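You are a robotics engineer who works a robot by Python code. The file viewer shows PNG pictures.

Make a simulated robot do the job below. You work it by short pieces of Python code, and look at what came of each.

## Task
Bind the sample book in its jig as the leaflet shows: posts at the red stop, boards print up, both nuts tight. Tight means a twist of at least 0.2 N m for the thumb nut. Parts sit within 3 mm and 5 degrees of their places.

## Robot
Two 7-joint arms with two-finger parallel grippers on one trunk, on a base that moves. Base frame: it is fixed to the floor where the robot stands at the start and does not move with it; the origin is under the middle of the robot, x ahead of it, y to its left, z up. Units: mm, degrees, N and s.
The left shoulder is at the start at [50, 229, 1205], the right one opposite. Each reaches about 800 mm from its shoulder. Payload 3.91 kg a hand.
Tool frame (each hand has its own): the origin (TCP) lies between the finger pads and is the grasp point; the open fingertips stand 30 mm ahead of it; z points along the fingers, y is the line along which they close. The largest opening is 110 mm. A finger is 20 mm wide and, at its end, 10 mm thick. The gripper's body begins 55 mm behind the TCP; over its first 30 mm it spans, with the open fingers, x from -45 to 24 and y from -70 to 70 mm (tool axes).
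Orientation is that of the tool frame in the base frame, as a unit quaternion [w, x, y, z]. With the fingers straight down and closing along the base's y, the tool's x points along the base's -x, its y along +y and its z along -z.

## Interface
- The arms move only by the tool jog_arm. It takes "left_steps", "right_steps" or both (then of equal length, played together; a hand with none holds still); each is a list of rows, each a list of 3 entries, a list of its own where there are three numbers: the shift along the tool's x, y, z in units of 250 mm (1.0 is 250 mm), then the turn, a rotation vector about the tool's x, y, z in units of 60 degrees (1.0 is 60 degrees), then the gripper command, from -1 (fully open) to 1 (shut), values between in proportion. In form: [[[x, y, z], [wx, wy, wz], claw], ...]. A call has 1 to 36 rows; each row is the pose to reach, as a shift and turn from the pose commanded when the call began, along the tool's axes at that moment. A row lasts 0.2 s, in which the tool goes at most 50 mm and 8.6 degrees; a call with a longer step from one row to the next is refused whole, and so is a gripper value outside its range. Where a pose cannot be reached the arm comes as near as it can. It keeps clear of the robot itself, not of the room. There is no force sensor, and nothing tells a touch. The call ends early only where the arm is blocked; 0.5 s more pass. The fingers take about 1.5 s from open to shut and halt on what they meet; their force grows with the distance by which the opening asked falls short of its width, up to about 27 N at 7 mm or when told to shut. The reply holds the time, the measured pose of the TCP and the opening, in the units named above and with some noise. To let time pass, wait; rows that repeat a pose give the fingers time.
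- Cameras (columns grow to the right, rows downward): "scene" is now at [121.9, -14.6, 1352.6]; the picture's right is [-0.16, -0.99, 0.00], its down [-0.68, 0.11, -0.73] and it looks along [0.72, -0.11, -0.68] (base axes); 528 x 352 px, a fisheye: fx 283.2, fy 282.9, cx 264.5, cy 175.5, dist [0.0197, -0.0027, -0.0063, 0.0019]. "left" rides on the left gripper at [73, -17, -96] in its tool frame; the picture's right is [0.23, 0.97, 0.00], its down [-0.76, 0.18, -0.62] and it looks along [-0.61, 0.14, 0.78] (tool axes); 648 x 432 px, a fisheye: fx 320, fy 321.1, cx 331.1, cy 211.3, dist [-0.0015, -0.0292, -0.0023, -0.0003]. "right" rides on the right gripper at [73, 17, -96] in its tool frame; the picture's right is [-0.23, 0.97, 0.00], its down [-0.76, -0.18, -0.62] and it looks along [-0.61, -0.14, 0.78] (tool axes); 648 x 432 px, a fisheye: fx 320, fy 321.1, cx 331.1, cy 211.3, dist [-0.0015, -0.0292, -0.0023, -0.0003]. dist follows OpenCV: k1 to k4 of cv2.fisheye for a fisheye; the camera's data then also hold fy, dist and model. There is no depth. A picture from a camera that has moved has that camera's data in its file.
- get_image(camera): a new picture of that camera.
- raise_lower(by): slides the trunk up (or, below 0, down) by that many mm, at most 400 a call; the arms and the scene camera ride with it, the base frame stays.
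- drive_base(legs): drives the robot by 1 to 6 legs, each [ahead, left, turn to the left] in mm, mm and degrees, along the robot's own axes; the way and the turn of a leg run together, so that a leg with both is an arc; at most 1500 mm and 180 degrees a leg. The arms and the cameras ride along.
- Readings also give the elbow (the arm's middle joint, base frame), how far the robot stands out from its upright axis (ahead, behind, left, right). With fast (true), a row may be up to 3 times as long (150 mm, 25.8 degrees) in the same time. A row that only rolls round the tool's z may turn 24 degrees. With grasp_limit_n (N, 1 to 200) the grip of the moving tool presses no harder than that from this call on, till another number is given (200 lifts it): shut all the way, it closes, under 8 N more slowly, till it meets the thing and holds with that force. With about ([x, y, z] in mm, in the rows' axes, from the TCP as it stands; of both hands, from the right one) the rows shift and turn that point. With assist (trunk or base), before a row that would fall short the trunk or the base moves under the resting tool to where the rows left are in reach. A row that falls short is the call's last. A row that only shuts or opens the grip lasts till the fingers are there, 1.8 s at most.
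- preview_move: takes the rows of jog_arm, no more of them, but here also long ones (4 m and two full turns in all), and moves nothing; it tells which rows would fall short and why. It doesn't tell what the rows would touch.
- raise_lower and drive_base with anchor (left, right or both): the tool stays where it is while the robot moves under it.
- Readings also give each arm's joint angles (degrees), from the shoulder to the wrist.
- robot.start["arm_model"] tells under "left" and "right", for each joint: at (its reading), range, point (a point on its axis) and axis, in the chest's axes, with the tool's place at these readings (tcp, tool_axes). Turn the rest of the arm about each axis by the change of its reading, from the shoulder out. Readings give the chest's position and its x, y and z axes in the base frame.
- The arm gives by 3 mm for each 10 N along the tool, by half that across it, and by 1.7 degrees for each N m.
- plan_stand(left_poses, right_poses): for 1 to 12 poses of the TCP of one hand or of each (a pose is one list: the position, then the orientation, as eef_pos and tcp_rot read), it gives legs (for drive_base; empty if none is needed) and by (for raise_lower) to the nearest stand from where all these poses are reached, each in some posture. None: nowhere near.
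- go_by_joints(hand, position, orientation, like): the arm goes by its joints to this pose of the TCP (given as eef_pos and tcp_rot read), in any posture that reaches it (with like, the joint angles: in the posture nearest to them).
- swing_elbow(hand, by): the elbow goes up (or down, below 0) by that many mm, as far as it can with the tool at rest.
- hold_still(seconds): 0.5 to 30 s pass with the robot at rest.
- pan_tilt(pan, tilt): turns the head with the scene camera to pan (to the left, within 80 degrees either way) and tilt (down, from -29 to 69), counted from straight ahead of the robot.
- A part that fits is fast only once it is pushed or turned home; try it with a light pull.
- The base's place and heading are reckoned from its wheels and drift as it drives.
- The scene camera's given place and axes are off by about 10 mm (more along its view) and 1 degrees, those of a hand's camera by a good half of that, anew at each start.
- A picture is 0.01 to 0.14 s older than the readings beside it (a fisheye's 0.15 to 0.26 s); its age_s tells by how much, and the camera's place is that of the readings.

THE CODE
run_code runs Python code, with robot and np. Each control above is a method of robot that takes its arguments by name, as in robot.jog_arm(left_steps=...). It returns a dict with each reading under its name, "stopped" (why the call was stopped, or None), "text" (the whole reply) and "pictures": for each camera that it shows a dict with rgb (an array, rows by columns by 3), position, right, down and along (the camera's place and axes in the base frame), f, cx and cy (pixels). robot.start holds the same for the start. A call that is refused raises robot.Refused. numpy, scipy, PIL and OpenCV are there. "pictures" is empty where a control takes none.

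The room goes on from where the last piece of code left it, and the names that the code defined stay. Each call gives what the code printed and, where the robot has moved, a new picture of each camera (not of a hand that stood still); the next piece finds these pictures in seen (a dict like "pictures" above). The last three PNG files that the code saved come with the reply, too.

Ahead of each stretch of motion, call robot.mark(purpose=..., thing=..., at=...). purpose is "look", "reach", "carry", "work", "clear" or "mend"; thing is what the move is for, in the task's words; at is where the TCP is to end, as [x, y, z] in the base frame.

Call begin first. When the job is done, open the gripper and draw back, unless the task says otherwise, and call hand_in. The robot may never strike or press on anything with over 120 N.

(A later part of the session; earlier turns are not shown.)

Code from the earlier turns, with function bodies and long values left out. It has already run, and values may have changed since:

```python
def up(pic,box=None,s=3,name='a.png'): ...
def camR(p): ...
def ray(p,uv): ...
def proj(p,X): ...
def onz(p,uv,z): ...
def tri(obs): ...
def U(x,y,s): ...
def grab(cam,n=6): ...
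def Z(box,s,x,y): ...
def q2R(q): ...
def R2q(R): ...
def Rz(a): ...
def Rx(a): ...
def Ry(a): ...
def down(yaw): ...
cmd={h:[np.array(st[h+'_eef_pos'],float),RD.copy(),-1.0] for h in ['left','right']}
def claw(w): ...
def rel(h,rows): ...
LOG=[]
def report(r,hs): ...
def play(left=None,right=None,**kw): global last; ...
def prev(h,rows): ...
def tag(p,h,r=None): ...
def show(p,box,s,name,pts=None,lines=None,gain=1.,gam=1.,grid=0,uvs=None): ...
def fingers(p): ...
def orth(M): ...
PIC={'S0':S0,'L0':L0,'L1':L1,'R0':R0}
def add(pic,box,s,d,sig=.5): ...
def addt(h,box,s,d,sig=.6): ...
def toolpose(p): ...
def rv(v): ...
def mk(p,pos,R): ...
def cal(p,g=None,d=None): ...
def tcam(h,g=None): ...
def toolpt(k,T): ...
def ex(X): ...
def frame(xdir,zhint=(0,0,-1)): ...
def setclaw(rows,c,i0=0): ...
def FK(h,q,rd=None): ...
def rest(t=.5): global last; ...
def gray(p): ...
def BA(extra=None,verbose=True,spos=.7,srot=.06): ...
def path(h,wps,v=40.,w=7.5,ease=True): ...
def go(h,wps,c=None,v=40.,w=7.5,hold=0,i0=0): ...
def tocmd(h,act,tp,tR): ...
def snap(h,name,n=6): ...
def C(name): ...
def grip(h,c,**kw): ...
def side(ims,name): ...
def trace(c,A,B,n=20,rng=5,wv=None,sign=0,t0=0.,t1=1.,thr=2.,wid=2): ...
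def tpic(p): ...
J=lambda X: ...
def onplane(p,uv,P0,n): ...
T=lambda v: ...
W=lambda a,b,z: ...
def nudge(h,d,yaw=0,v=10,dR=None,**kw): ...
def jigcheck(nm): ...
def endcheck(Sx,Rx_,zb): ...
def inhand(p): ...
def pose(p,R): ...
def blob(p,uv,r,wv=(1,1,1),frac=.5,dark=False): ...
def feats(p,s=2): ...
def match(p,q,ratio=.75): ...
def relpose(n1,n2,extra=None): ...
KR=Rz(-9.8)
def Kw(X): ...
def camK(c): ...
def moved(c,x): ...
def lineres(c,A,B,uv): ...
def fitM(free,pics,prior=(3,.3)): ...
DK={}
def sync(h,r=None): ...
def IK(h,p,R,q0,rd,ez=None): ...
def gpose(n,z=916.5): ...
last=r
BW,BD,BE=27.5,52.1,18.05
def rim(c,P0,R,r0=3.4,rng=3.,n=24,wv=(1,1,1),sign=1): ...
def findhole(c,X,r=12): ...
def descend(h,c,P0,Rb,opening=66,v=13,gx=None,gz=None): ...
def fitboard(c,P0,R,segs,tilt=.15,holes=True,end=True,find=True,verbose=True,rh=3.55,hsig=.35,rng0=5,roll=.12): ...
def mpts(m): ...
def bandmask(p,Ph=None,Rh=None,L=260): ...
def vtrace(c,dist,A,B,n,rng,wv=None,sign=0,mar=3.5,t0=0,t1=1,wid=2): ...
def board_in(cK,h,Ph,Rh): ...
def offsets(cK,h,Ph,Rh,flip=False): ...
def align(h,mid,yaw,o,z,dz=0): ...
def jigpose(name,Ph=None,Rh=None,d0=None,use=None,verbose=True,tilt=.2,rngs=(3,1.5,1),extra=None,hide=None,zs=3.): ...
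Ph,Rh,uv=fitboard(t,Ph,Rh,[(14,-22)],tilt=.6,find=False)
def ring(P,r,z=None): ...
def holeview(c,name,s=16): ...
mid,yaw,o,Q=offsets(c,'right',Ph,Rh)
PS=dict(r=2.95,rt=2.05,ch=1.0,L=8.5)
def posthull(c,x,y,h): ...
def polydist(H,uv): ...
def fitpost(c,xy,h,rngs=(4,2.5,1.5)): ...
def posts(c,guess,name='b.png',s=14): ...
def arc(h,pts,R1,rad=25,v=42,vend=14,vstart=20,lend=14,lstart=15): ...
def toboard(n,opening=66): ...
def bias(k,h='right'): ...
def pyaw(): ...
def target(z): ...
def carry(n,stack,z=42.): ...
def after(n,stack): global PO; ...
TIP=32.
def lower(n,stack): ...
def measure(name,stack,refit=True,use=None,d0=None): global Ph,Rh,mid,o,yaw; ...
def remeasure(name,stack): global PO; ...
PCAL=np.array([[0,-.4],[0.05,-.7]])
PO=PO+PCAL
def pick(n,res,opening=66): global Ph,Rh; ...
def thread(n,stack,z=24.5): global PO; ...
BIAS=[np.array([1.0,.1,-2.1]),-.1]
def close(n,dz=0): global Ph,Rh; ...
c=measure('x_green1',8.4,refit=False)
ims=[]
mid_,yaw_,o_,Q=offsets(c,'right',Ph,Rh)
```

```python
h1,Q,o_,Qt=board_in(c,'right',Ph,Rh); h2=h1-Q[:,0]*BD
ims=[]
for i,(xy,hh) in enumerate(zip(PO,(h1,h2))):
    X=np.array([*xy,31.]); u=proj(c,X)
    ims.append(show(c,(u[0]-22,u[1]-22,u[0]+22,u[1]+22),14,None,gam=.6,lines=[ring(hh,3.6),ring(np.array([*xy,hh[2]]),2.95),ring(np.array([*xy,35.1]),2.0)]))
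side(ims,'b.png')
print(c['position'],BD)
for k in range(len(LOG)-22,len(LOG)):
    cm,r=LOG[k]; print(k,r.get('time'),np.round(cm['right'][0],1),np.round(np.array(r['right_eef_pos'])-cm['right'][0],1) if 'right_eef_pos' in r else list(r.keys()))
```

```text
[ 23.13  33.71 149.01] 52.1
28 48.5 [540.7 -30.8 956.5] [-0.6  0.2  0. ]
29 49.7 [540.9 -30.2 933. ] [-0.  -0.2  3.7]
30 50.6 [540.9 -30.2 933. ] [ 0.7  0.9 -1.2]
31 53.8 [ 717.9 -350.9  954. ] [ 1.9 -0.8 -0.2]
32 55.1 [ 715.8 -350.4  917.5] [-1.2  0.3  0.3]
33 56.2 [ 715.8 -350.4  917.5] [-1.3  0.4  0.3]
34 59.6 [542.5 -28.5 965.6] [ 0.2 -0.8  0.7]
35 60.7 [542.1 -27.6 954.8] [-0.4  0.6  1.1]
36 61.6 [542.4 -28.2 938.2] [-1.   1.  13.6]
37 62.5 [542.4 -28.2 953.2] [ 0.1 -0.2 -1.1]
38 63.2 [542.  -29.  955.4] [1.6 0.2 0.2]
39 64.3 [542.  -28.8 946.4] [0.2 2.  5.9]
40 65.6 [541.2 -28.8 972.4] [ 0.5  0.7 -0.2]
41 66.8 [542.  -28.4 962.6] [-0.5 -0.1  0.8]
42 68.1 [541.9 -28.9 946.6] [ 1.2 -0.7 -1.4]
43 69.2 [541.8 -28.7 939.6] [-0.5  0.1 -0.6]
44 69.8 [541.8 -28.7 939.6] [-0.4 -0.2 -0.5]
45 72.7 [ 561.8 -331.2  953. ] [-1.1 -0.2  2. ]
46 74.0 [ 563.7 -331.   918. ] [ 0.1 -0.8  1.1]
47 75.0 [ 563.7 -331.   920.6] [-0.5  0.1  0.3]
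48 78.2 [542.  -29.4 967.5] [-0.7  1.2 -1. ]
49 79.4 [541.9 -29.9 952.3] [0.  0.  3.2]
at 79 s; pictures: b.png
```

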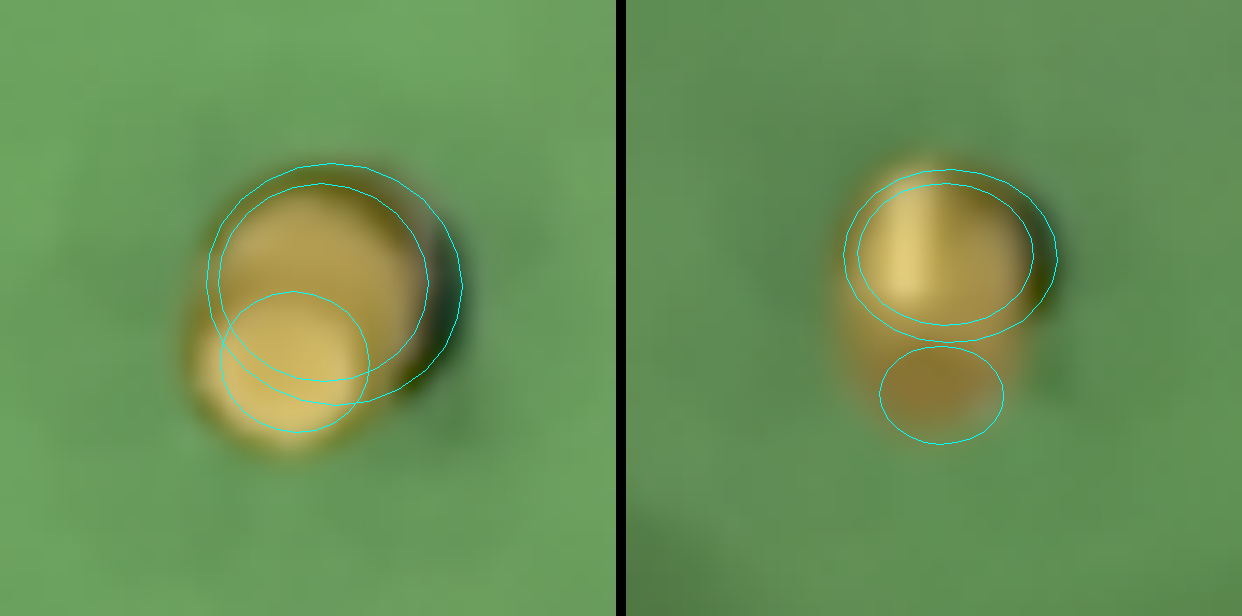

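```python
print(PS)
Pn=posts(c,PO-PCAL,'b.png',14); print(Pn, Pn+PCAL)
for nm in [k for k in PIC if 'green' in k or 'teal' in k]:
    if nm in DK: print(nm,DK[nm],bias(nm))
```

```text
{'r': 2.95, 'rt': 2.05, 'ch': 1.0, 'L': 8.5}
post [0.12 0.21] grow -0.21 res 0.27 n 27
post [ -0.12 -51.48] grow -0.43 res 0.26 n 36
[[  0.12   0.21]
 [ -0.12 -51.48]] [[  0.12  -0.19]
 [ -0.07 -52.18]]
a_teal [ 1.12 -0.3  -2.58  0.14  0.06 -0.08] (array([ 1.29, -0.83, -1.98]), array([ 0.37, -0.05, -0.09]))
t_teal36 [ 1.43 -0.6  -2.56  0.06  0.08 -0.17] (array([ 0.6 ,  0.07, -1.51]), array([ 0.32, -0.01,  0.01]))
l_teal [ 2.37  0.13 -2.44  0.05  0.07 -0.25] (array([ 1.38,  0.33, -3.1 ]), array([-0.07,  0.08, -0.04]))
m_teal [ 1.74  0.92 -2.28  0.22  0.06 -0.1 ] (array([ 1.63,  1.12, -3.68]), array([0.09, 0.24, 0.05]))
m2_teal [ 0.56  0.29 -3.13  0.09  0.07 -0.17] (array([ 1.8 ,  0.98, -3.05]), array([0.02, 0.19, 0.01]))
m3_teal [ 1.86 -1.43 -2.94  0.06  0.08 -0.1 ] (array([1.46, 0.67, 2.88]), array([ 0.61, -0.14,  0.  ]))
m4_teal [ 0.38 -1.38 -4.59  0.14  0.06 -0.  ] (array([ 0.66, -0.34, -4.99]), array([0.13, 0.09, 0.05]))
m5_teal [ 1.33  0.85 -2.89  0.14  0.07  0.  ] (array([ 0.77,  0.86, -2.29]), array([0.17, 0.07, 0.05]))
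m6_teal [ 0.47  0.13 -1.38  0.05  0.08 -0.15] (array([ 1.47, -0.16, -2.86]), array([-0.01,  0.17,  0.  ]))
r_teal [ 2.23  0.26 -2.71  0.09  0.07 -0.2 ] (array([ 1.46,  0.23, -3.33]), array([-0.  ,  0.09,  0.02]))
a_green [ 2.1  -0.84 -2.29  0.11  0.07 -0.13] (array([ 0.97,  0.47, -3.43]), array([ 0.38, -0.25,  0.11]))
t_green50 [ 1.37  0.03 -3.47  0.02  0.08 -0.06] (array([ 1.2 ,  0.11, -0.22]), array([ 0.69,  0.02, -0.14]))
x_green1 [ 1.37  0.03 -3.47  0.02  0.08 -0.05] (array([ 1.21,  0.11, -0.22]), array([ 0.69,  0.03, -0.13]))
at 79 s; pictures: b.png
```

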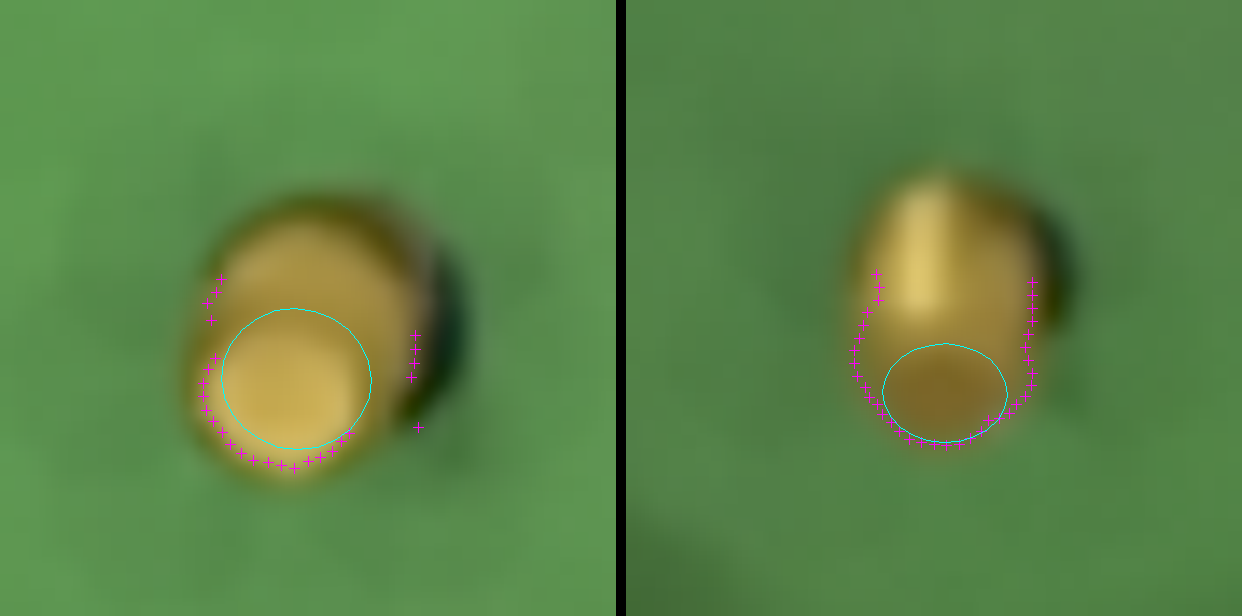

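```python
robot.mark(purpose='mend',thing='green board',at=(cmd['right'][0]+KR@[-.8,0,0]).tolist())
p,R,c0=cmd['right']
rows=[(p+KR@np.array(d),R,c0) for d in [(-.4,0,2.0),(-1.2,.1,2.2),(-1.2,.2,1.6),(-.8,.2,0),(-.8,.2,-.01)]]
play(right=rows)
c=measure('x_green2',8.4,refit=False)
def closeup(c,name='b.png'):
    h1,Q,o_,Qt=board_in(c,'right',Ph,Rh); h2=h1-Q[:,0]*BD; ims=[]
    for i,(xy,hh) in enumerate(zip(PO,(h1,h2))):
        X=np.array([*xy,(35.1+hh[2])/2]); u=proj(c,X)
        ims.append(show(c,(u[0]-22,u[1]-22,u[0]+22,u[1]+22),14,None,gam=.6,lines=[ring(hh,3.6),ring(np.array([*hh[:2],35.1]),2.0)]))
    side(ims,name)
closeup(c)
```

```text
right pos [540.2 -31.4 951.9] err [-0.91 -1.81 -0.35] rot err [-0.09 -0.07 -0.05] w 53.5 q [70.0, 27.6, -75.5, 94.9, -107.2, 96.2, 11.1]
t 80.5 stopped None chest [83.7, -159.5, 1208.2] base [81.0, -159.4, 27.2]
jig [ 1.59  2.19 -1.3   0.04  0.08 -0.2 ] +- [0.61 0.46 0.28] {'cFcF2': (0.0, 0.1, 38), 'cNcN2': (-0.0, 0.19, 43), 'rFirNi': (0.07, 0.04, 16), 'rFirFo': (0.1, 0.02, 4), 'rNirNo': (-0.04, 0.01, 4)}
hole1 [-1.12 -0.01 26.23] hole2 [ -1.22 -52.11  26.16] yaw -0.11 tilt [-0.03  0.07]
OFF [-1.2   0.07] yaw -0.17 z 26.2 bias [ 0.61  0.4  -1.67] [ 0.05  0.04 -0.13]
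at 81 s; pictures: scene, right, a.png, b.png
```

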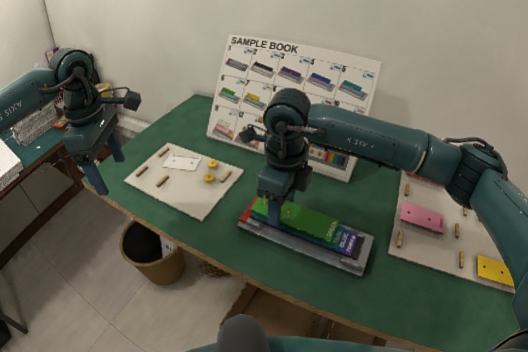

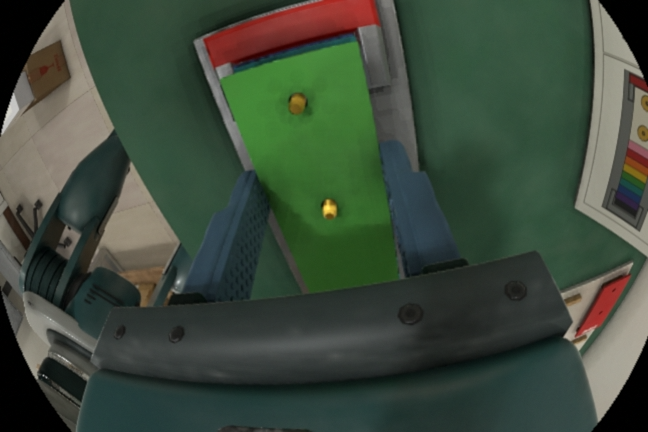

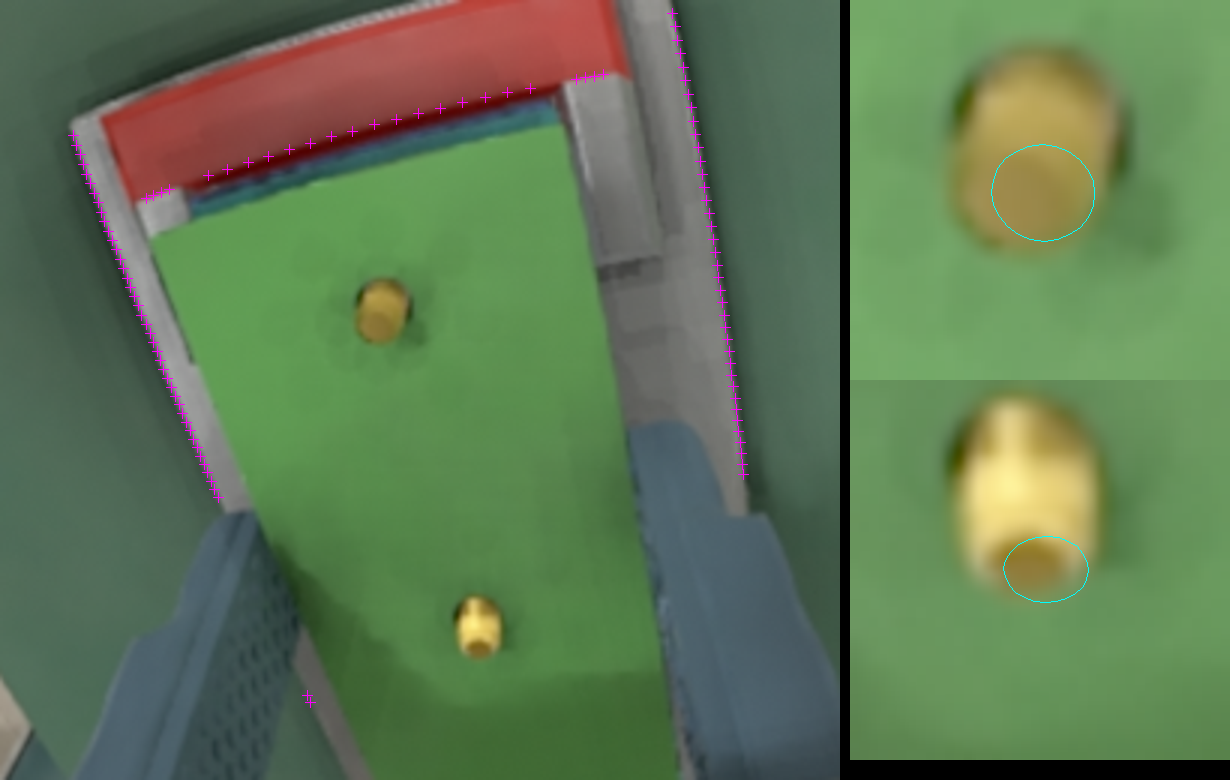

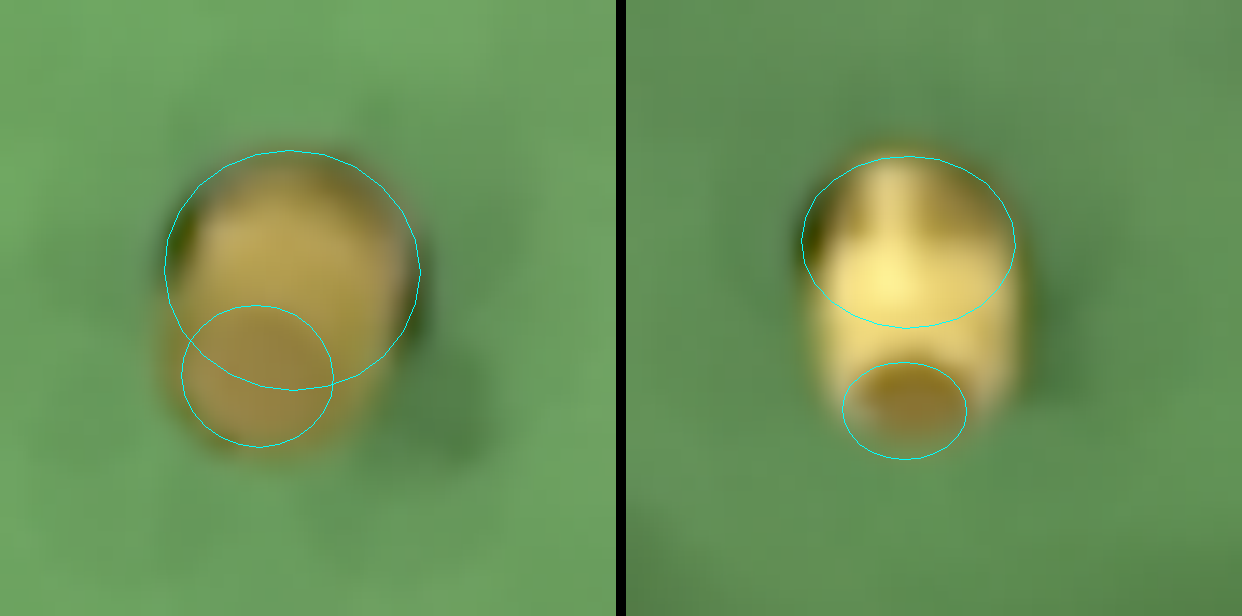

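```python
PO=np.array([[-0.95,0.0],[-0.95,-52.0]])
robot.mark(purpose='carry',thing='green board',at=(cmd['right'][0]+[0,0,-10]).tolist())
mid[2]=25.4
print(lower('green',8.4))
```

```text
right pos [541.8 -29.  942. ] err [ 0.55  0.58 -0.26] rot err [ 0.07 -0.09 -0.05] w 53.5 q [69.1, 27.6, -76.2, 94.6, -108.1, 95.1, 10.9]
t 81.5 stopped None chest [83.6, -159.5, 1208.2] base [81.0, -159.4, 27.2]
jig [ 0.26 -0.84 -2.92  0.05  0.08 -0.16] +- [0.57 0.42 0.25] {'cFcF2': (0.01, 0.11, 35), 'cNcN2': (0.02, 0.19, 40), 'rFirFo': (0.02, 0.01, 4), 'rNirNo': (0.03, 0.02, 4)}
hole1 [-1.19 -0.41 14.69] hole2 [ -1.28 -52.51  14.62] yaw -0.11 tilt [0.05 0.07]
OFF [-0.29 -0.46] yaw -0.11 z 14.7 bias [ 0.38 -0.04 -3.21] [ 0.05 -0.05 -0.14]
right pos [541.9 -28.9 942. ] err [ 0.65  0.68 -0.26] rot err [ 0.07 -0.09 -0.05] w 65.6 q [69.1, 27.5, -76.1, 94.6, -108.1, 95.1, 10.9]
t 82.1 stopped None chest [83.7, -159.5, 1208.2] base [81.0, -159.4, 27.2]
jig [ 0.04 -0.99 -2.94  0.03  0.09 -0.17] +- [0.57 0.4  0.26] {'cFcF2': (0.02, 0.09, 29), 'cNcN2': (-0.03, 0.19, 47), 'rFirFo': (0.05, 0.01, 4), 'rNirNo': (0.06, 0.02, 4)}
board [-1.18 -0.63 11.23] yaw 89.78 z [-0.    0.05] rh 3.55 [(-0.02, 0.04, 3), (0.09, 0.22, 5), (0.03, 0.1, 3), (0.21, 0.49, 4), (-0.0, 0.04, 12)]
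post [-0.6   0.22] grow -0.16 res 0.18 n 35
post [ -0.44 -51.28] grow 0.01 res 0.03 n 36
posts [[ -0.6   -0.18]
 [ -0.39 -51.98]]
True
at 82 s; pictures: scene, right, b.png, a.png
```

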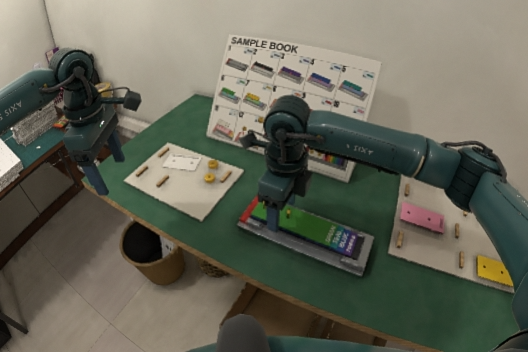

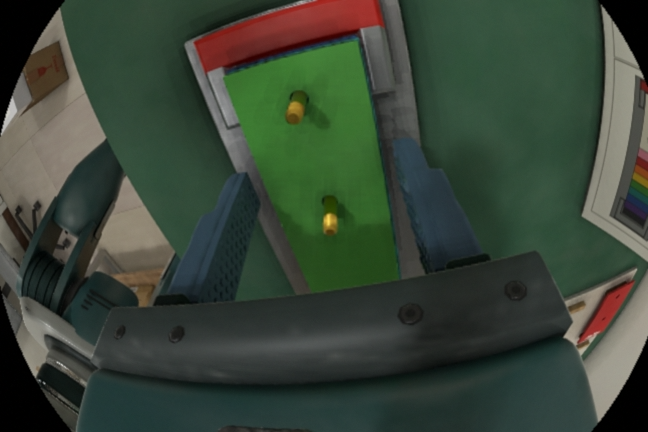

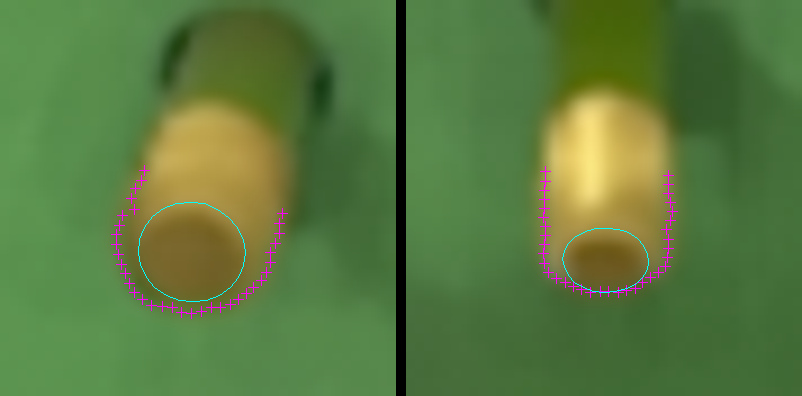

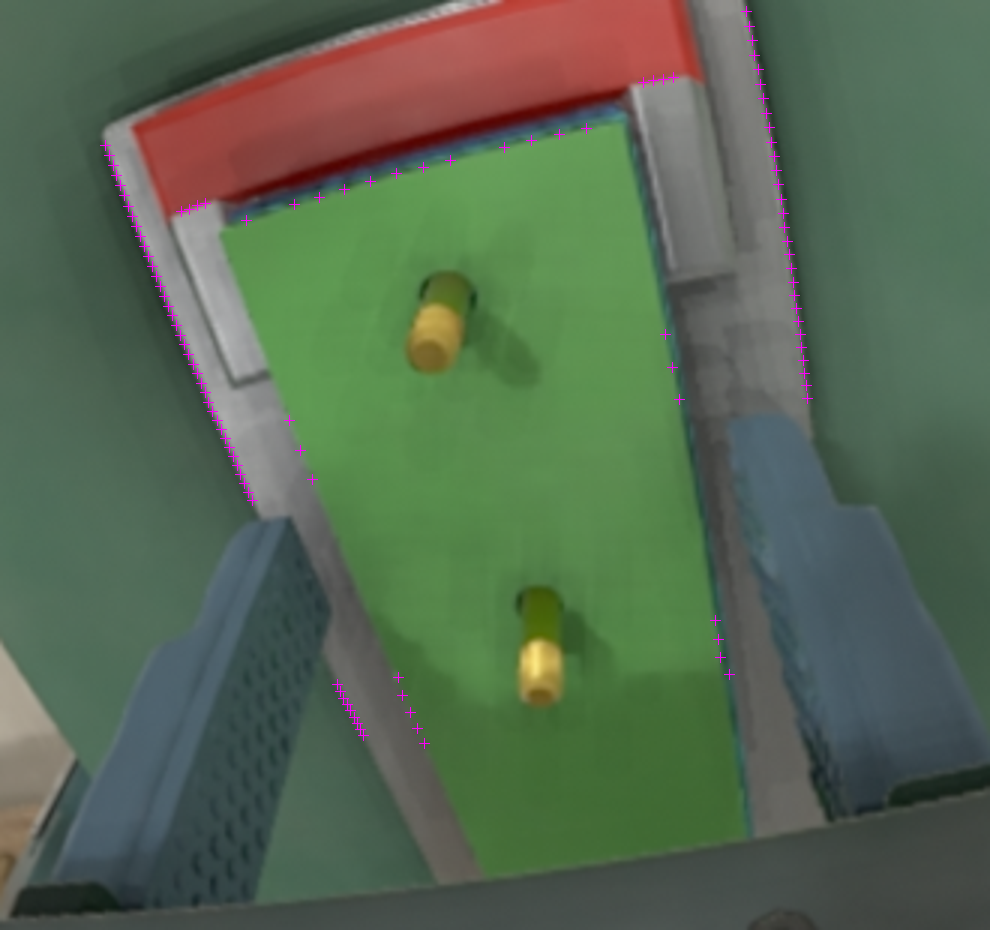

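```python
PCAL=np.array([[-0.42,-0.4],[-0.38,-0.65]]); PO=np.array([[-1.02,-0.18],[-0.85,-52.0]])
res=toboard('yellow')
```

```text
right pos [ 523.8 -526.   952.5] err [-0.52  0.37 -0.5 ] rot err [-0.08  0.09  0.16] w 65.6 q [59.2, 115.5, -83.7, 117.2, -88.3, 64.8, -52.5]
t 85.9 stopped None chest [84.3, -159.0, 1208.5] base [81.0, -159.4, 27.2]
board [ 531.41 -487.97  892.77] yaw 82.04 z [0.01 0.04] rh 3.59 [(-0.01, 0.05, 13), (0.15, 0.14, 3), (0.02, 0.05, 13), (0.07, 0.09, 3), (-0.02, 0.1, 14), (0.03, 0.06, 24), (-0.05, 0.14, 24)]
in tool [38.91  2.1  59.61]
at 86 s; pictures: scene, right, a.png
```

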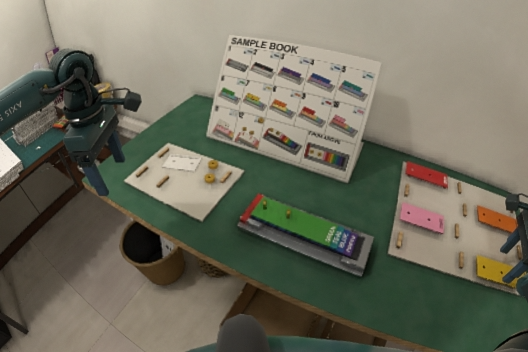

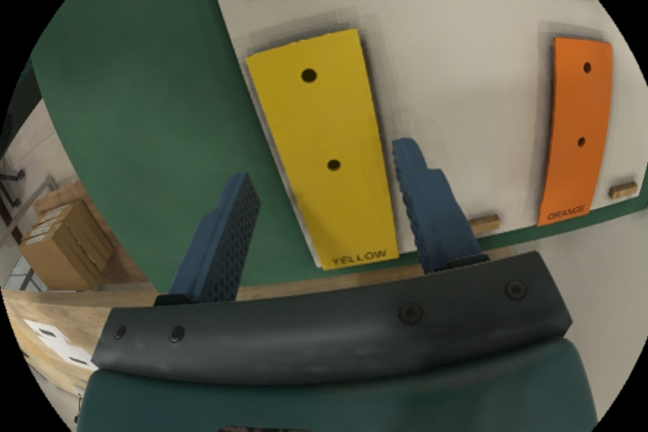

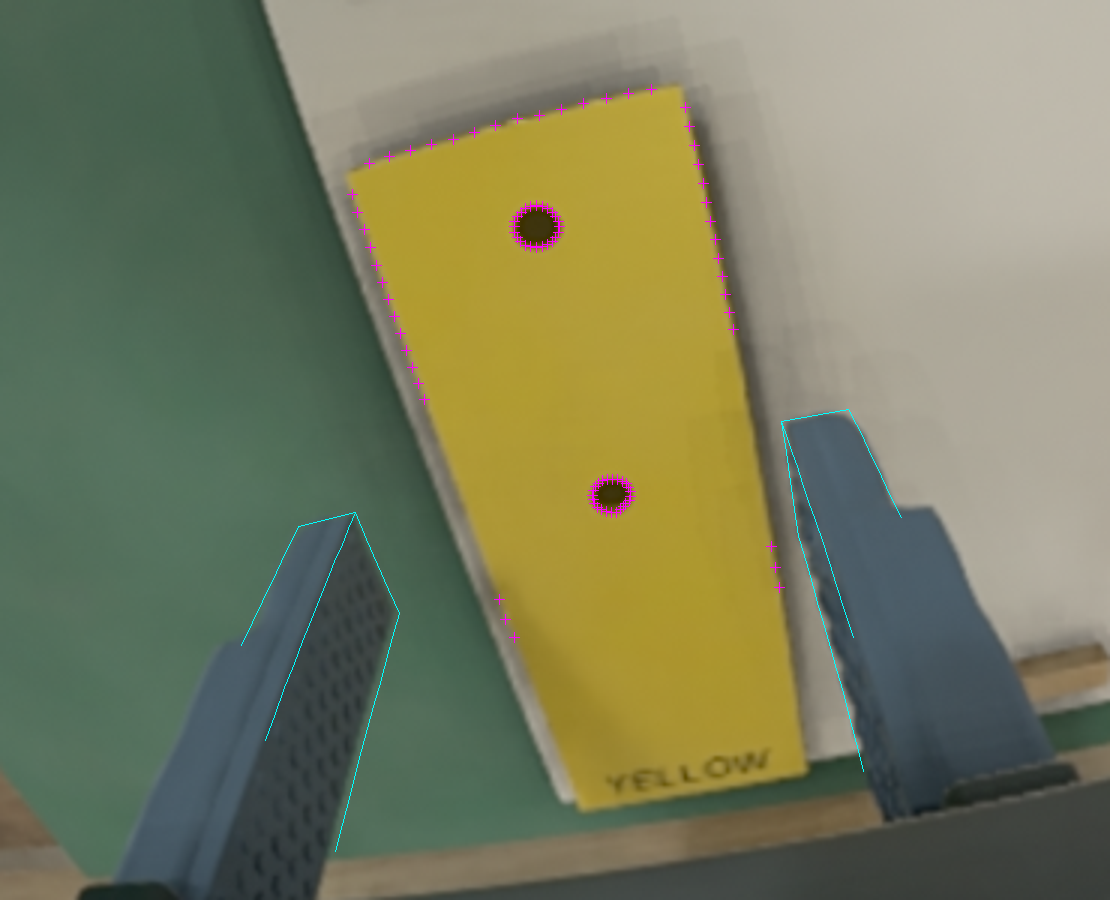

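```python
if pick('yellow',res): c=carry('yellow',11.4,z=41.)
```

```text
right pos [ 527.7 -523.9  919.6] err [-0.29  1.25 -0.27] rot err [-0.08  0.09 -0.26] w 65.6 q [57.1, 111.8, -87.4, 114.9, -91.0, 59.6, -50.8]
t 86.9 stopped None chest [84.3, -159.1, 1208.5] base [81.0, -159.4, 27.2]
board [36.39 -1.75 27.17] yaw -0.31 z [0.38 0.07] rh 3.66 [(0.03, 0.04, 12), (0.12, 0.04, 7), (0.04, 0.04, 12), (-0.02, 0.05, 7), (0.07, 0.11, 14), (0.01, 0.06, 24), (-0.0, 0.08, 24)]
right pos [ 527.7 -523.8  919.7] err [-0.29  1.35 -0.17] rot err [-0.24  0.1   0.07] w 54.1 q [57.1, 111.8, -87.4, 115.0, -91.0, 59.6, -51.2]
t 88.0 stopped None chest [84.3, -159.1, 1208.5] base [81.0, -159.4, 27.2]
board [35.88 -0.05 24.9 ] yaw 0.56 z [0.29 0.03] rh 3.66 [(0.03, 0.05, 12), (0.05, 0.05, 12), (0.02, 0.1, 14), (0.0, 0.06, 24), (-0.01, 0.08, 24)]
right pos [543.1 -27.1 968.5] err [1.83 0.83 1.87] rot err [ 0.15 -0.17  0.19] w 54.1 q [71.6, 27.3, -75.0, 94.9, -106.1, 97.3, 10.4]
t 91.9 stopped None chest [84.3, -159.1, 1208.2] base [81.0, -159.4, 27.2]
board [36.27 -0.02 24.07] yaw 0.54 z [ 0.69 -0.05] rh 3.58 [(-0.14, 0.18, 12), (-0.07, 0.06, 12), (0.03, 0.12, 14), (-0.05, 0.24, 24), (0.0, 0.08, 24)]
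jig [ 0.87 -0.18 -2.72  0.14  0.07 -0.11] +- [0.66 0.55 0.28] {'cFcF2': (-0.0, 0.08, 35), 'cNcN2': (0.0, 0.03, 12), 'rFirNi': (0.05, 0.06, 16), 'rFirFo': (0.03, 0.05, 4), 'rNirNo': (-0.09, 0.03, 4)}
hole1 [ 0.29  1.58 43.24] hole2 [  0.55 -50.51  42.35] yaw 0.28 tilt [0.04 0.97]
OFF [1.35 1.62] yaw 0.09 z 42.8 bias [ 2.28  1.22 -1.  ] [ 0.28 -0.1  -0.03]
at 92 s; pictures: scene, right, c.png, a.png
```

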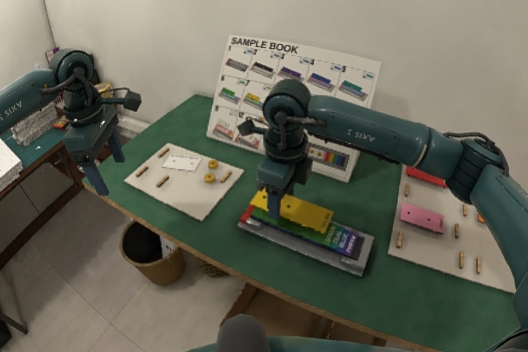

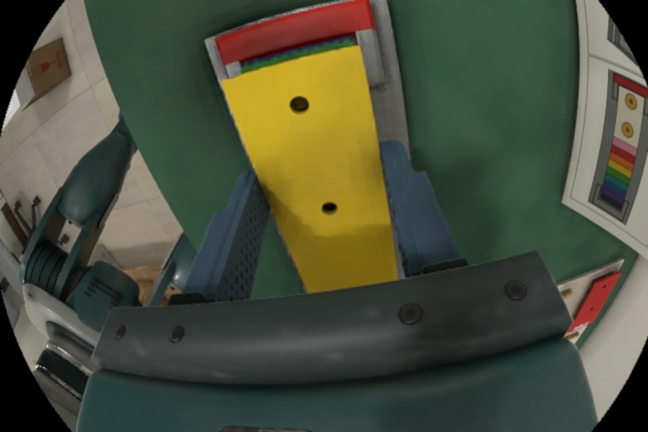

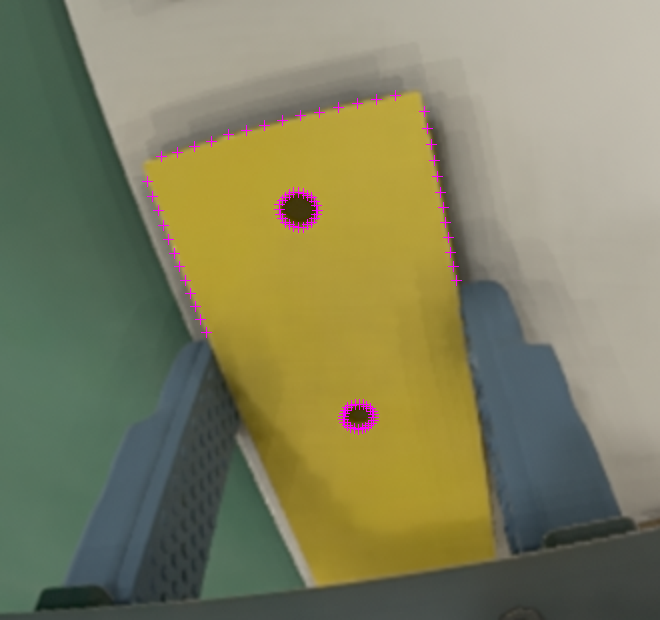

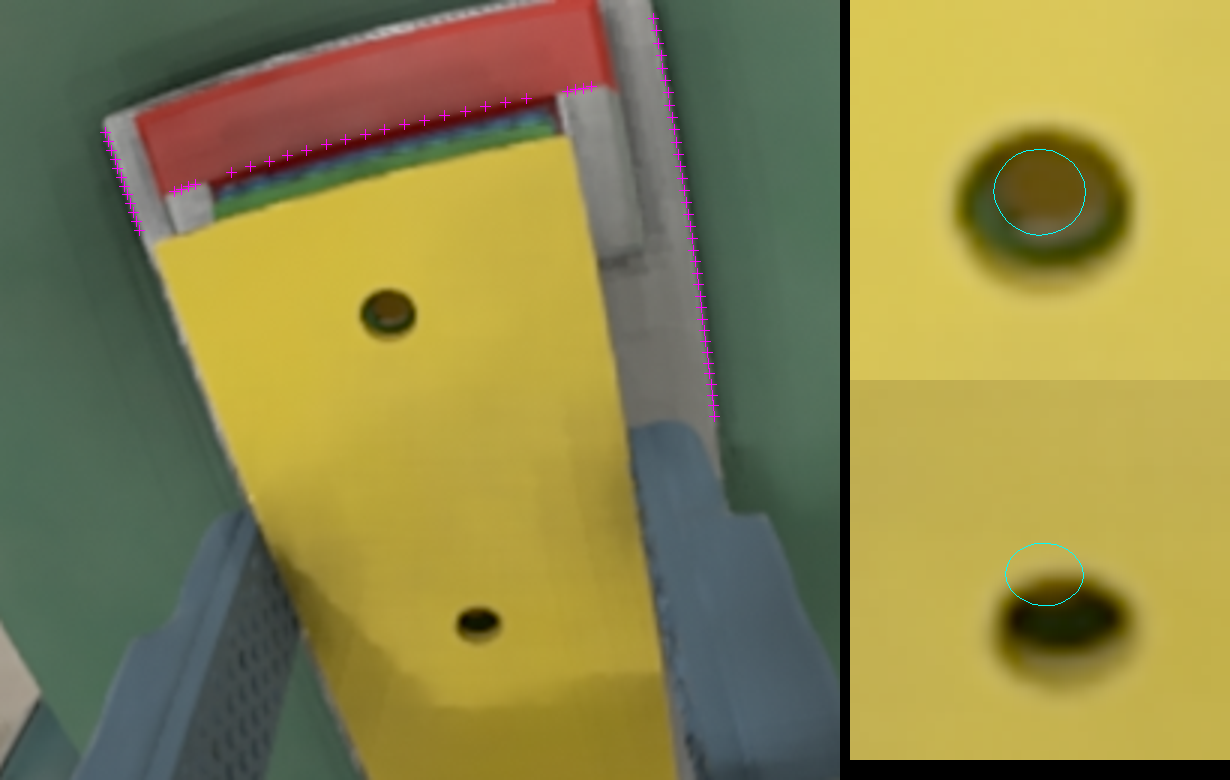

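```python
p=snap('right','a2_yellow',6); t=tpic(p)
Ph2,Rh2,uv=fitboard(t,Ph,np.eye(3),[(14,-22)],tilt=.4,find=False,rng0=2,holes=False)
Ph3,Rh3,uv=fitboard(tpic(PIC['c_yellow']),Ph,np.eye(3),[(14,-22)],tilt=.4,find=False,rng0=2,holes=False)
Ph,Rh=Ph2,Rh2
c=measure('a3_yellow',11.4,refit=False)
print(BIAS)
print(c['tp'],cmd['right'][0])
```

```text
board [36.28 -0.1  23.96] yaw 0.38 z [ 0.13 -0.  ] rh 3.55 [(-0.01, 0.18, 12), (-0.0, 0.08, 12), (-0.0, 0.1, 14)]
board [35.89 -0.01 24.89] yaw 0.50 z [ 0.03 -0.  ] rh 3.55 [(0.0, 0.05, 12), (-0.0, 0.06, 12), (0.0, 0.1, 14)]
jig [ 0.87 -0.18 -2.72  0.14  0.07 -0.11] +- [0.66 0.55 0.28] {'cFcF2': (-0.0, 0.08, 35), 'cNcN2': (0.0, 0.03, 12), 'rFirNi': (0.06, 0.06, 16), 'rFirFo': (0.03, 0.06, 4), 'rNirNo': (-0.09, 0.03, 4)}
hole1 [ 0.2   1.59 43.34] hole2 [  0.61 -50.5   42.96] yaw 0.45 tilt [0.1  0.41]
OFF [1.34 1.63] yaw 0.26 z 43.1 bias [ 2.29  1.22 -1.01] [ 0.28 -0.1  -0.03]
[array([ 1. ,  0.1, -2.1]), -0.1]
[543.1 -27.1 968.5] [541.27 -27.93 966.63]
at 92 s; pictures: a.png
```

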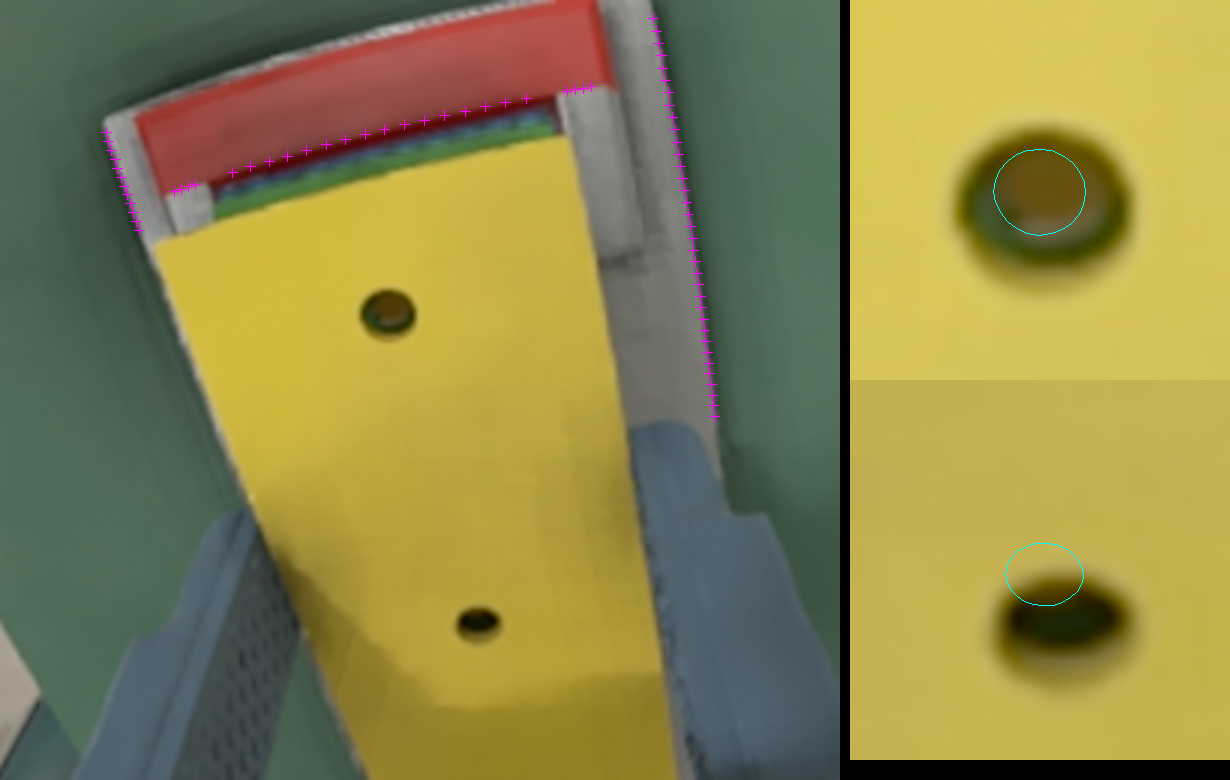

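```python
d=(PO.mean(0)-mid[:2])*np.array([.35,.5])
nudge('right',KR@[d[0],d[1],0]+[0,0,-2.6],yaw=-.15,v=3)
c=measure('b_yellow',11.4,refit=False)
```

```text
right pos [541.1 -28.3 964.6] err [0.44 0.35 0.57] rot err [ 0.15 -0.17  0.34] w 54.1 q [71.2, 27.5, -75.1, 95.3, -106.3, 97.0, 10.6]
t 92.8 stopped None chest [84.3, -159.1, 1208.2] base [81.0, -159.4, 27.2]
jig [ 2.2   0.11 -2.5   0.14  0.06 -0.17] +- [0.65 0.54 0.28] {'cFcF2': (0.02, 0.11, 37), 'cNcN2': (-0.0, 0.04, 12), 'rFirNi': (0.06, 0.05, 16), 'rFirFo': (0.03, 0.03, 4), 'rNirNo': (-0.1, 0.02, 4)}
hole1 [-0.32  0.44 39.73] hole2 [  0.09 -51.66  39.25] yaw 0.45 tilt [0.04 0.53]
OFF [0.82 0.48] yaw 0.26 z 39.5 bias [ 2.25  0.83 -2.09] [ 0.4  -0.04  0.12]
at 93 s; pictures: scene, a.png
```

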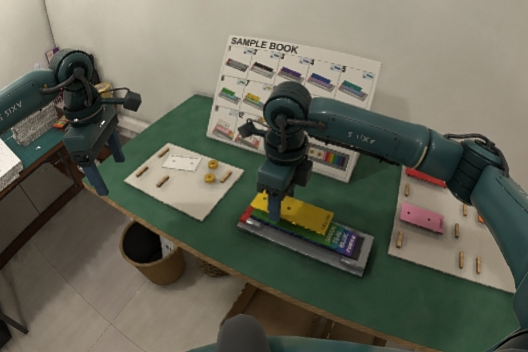

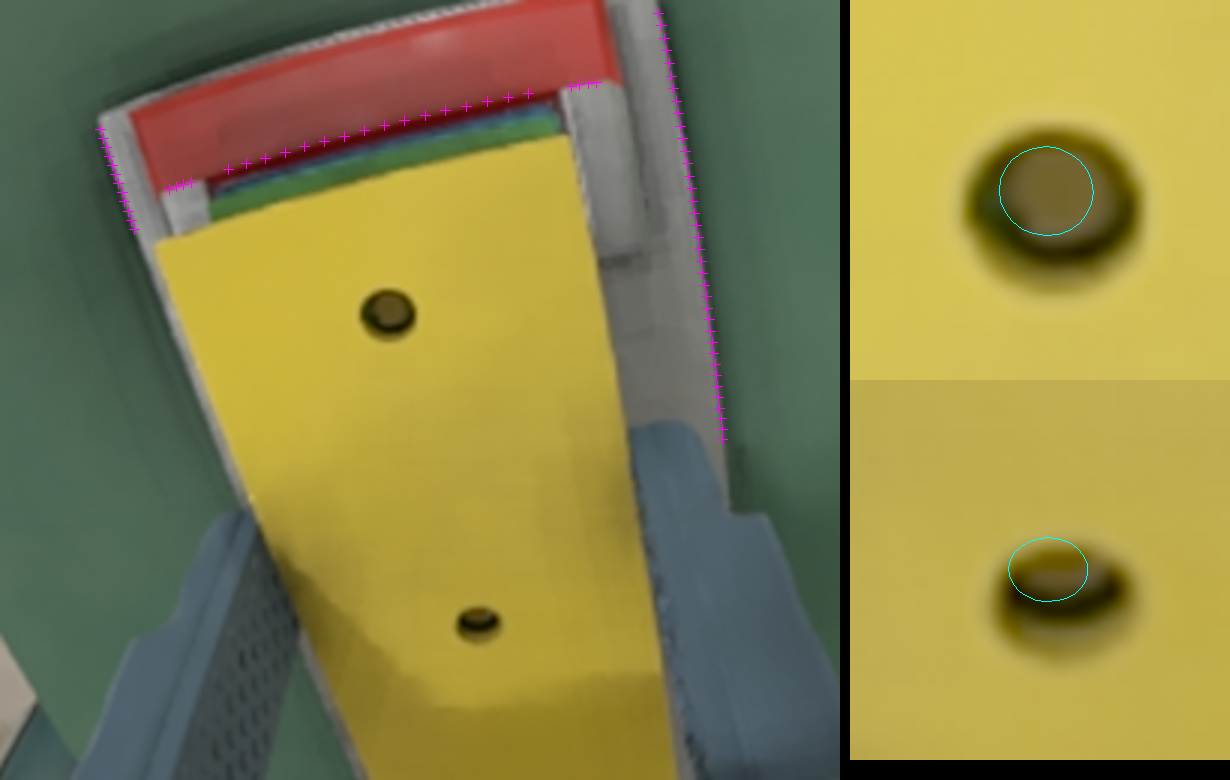

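```python
def thread2(n,stack,d,z=31.,dyaw=0):
    p=cmd['right'][0]+KR@[d[0],d[1],0]; R=Rz(dyaw)@cmd['right'][1]
    play(right=go('right',[(p+[0,0,-1.5],R,3),(p+[0,0,z-mid[2]],R,6)]))
    c=measure('t_'+n+str(len(LOG)),stack,refit=False); closeup(c); return c
c=thread2('yellow',11.4,(-.3,-.55),dyaw=-.1)
```

```text
right pos [539.7 -29.2 954.5] err [-0.57 -0.06 -1.04] rot err [ 0.09  0.07 -0.05] w 54.1 q [70.3, 27.5, -75.6, 94.9, -106.9, 96.2, 10.7]
t 93.9 stopped None chest [84.3, -159.1, 1208.2] base [81.0, -159.4, 27.2]
jig [ 1.68  0.78 -1.11  0.08  0.07 -0.08] +- [0.62 0.46 0.28] {'cFcF2': (-0.0, 0.1, 38), 'cNcN2': (-0.05, 0.16, 43), 'rFirNi': (0.07, 0.05, 16), 'rFirFo': (0.08, 0.03, 4), 'rNirNo': (-0.06, 0.05, 4)}
hole1 [-1.8  -0.27 30.94] hole2 [ -1.73 -52.37  30.7 ] yaw 0.07 tilt [-0.09  0.26]
OFF [-0.83 -0.23] yaw -0.11 z 30.8 bias [ 0.9   0.78 -2.21] [ 0.13  0.09 -0.15]
at 94 s; pictures: scene, right, a.png, b.png
```

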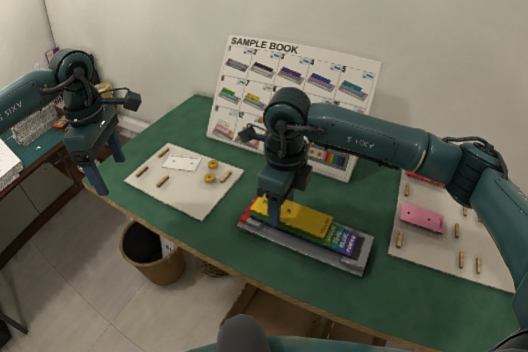

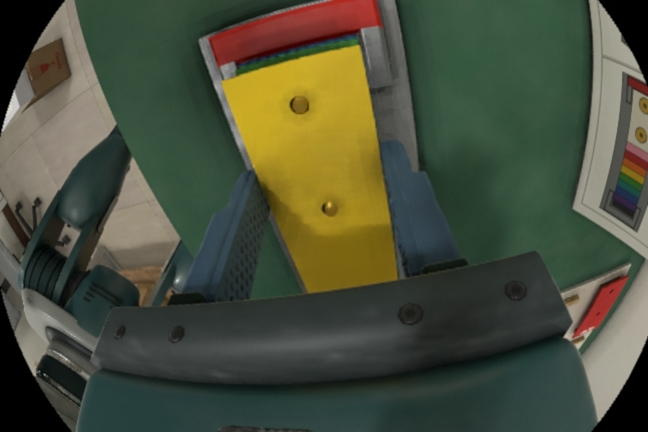

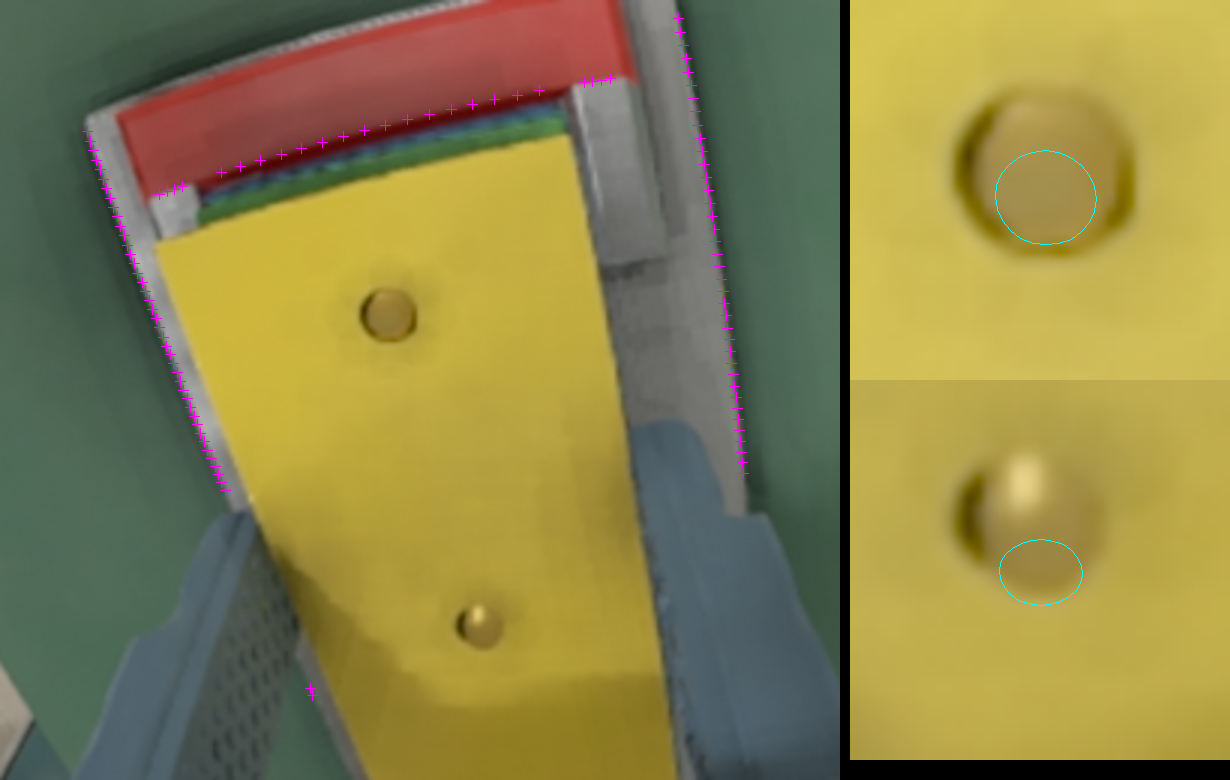

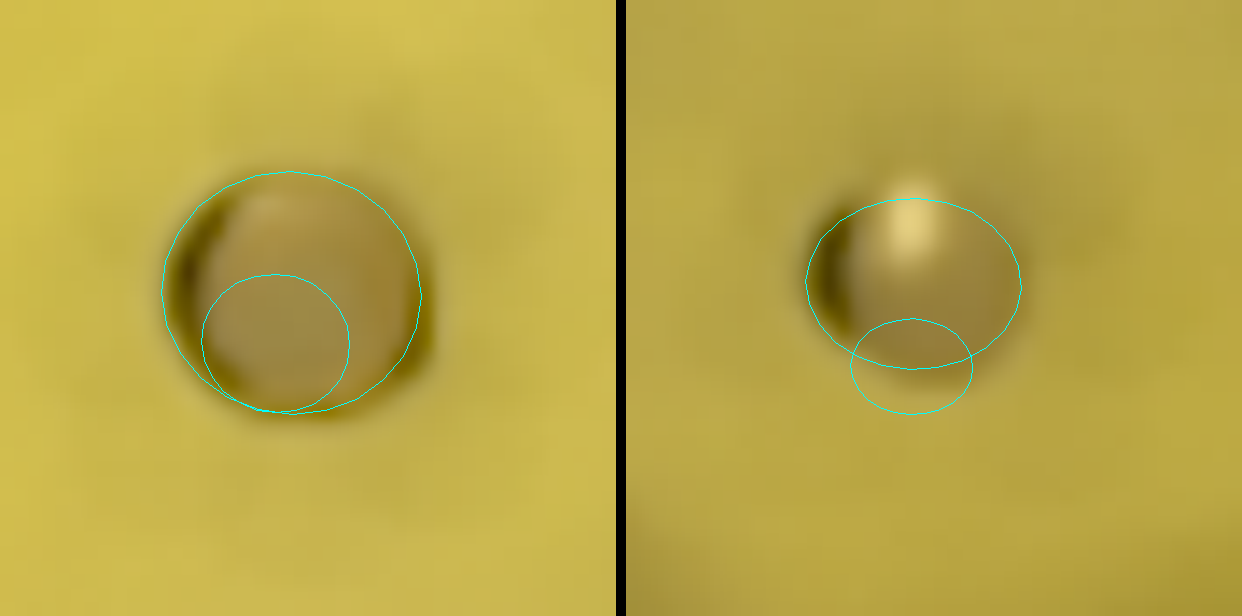

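```python
def lower2(n,stack,d,dyaw=0,gap=.9):
    global PO
    z=stack+(TIP-Ph[2])+gap
    p=cmd['right'][0]+KR@[d[0],d[1],0]; R=Rz(dyaw)@cmd['right'][1]; c0=cmd['right'][2]
    dz=z-mid[2]
    rows=[(p+[0,0,-.5],R,c0),(p+[0,0,-2],R,c0)]
    n_=max(1,int(np.ceil((-dz-2)/5)))
    if dz<-2.5: rows+=[(p+[0,0,-2+(dz+2)*f],R,c0) for f in np.linspace(0,1,n_+1)[1:]]
    rows+=[(p+[0,0,min(dz,-2)-.02],R,c0)]
    play(right=rows)
    c=measure('l_'+n,stack,refit=False,use=['cFcF2','cNcN2','rFirFo','rNirNo'])
    if mid[2]>z+1.8: print('NOT DOWN',z); closeup(c); return False
    robot.mark(purpose='clear',thing=n+' board',at=(cmd['right'][0]+[0,0,50]).tolist())
    grip('right',claw(66)); PO0=PO.copy()
    try: return after(n,stack)
    except Exception as e: print('after failed',e); PO=PO0; return True
print(lower2('yellow',11.4,(.7,.15),gap=.6))
```

```text
right pos [539.6 -29.2 944.9] err [-1.39 -0.08  0.17] rot err [ 0.09  0.07 -0.05] w 54.1 q [69.5, 27.6, -76.1, 94.6, -107.7, 95.2, 10.5]
t 95.2 stopped None chest [84.1, -159.2, 1208.1] base [81.0, -159.4, 27.2]
jig [ 2.28  0.41 -2.39  0.04  0.08 -0.15] +- [0.58 0.43 0.26] {'cFcF2': (0.01, 0.11, 36), 'cNcN2': (0.05, 0.2, 41), 'rFirFo': (0.02, 0.04, 4), 'rNirNo': (0.04, 0.04, 4)}
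hole1 [-1.4  -0.65 20.17] hole2 [ -1.34 -52.75  19.85] yaw 0.07 tilt [-0.12  0.35]
OFF [-0.44 -0.61] yaw -0.11 z 20.0 bias [ 0.6   0.21 -2.24] [ 0.21  0.12 -0.15]
right pos [539.8 -29.1 944.6] err [-1.19  0.02 -0.13] rot err [ 0.09  0.07 -0.05] w 65.8 q [69.5, 27.6, -76.1, 94.6, -107.7, 95.1, 10.4]
t 95.7 stopped None chest [84.3, -159.1, 1208.2] base [81.0, -159.4, 27.2]
jig [ 2.1   0.17 -1.95  0.04  0.08 -0.19] +- [0.58 0.42 0.26] {'cFcF2': (-0.02, 0.11, 28), 'cNcN2': (-0.0, 0.17, 48), 'rFirFo': (0.05, 0.03, 4), 'rNirNo': (0.04, 0.02, 4)}
board [-1.43 -0.84 14.58] yaw 90.03 z [-0.    0.17] rh 3.55 [(-0.01, 0.05, 3), (0.01, 0.08, 5), (0.04, 0.04, 3), (-0.03, 0.04, 5), (-0.0, 0.07, 14)]
post [-0.89 -0.08] grow -0.26 res 0.23 n 29
post [ -0.72 -51.77] grow -0.05 res 0.18 n 33
posts [[ -1.31  -0.48]
 [ -1.1  -52.42]]
True
at 96 s; pictures: scene, right, b.png, a.png
```

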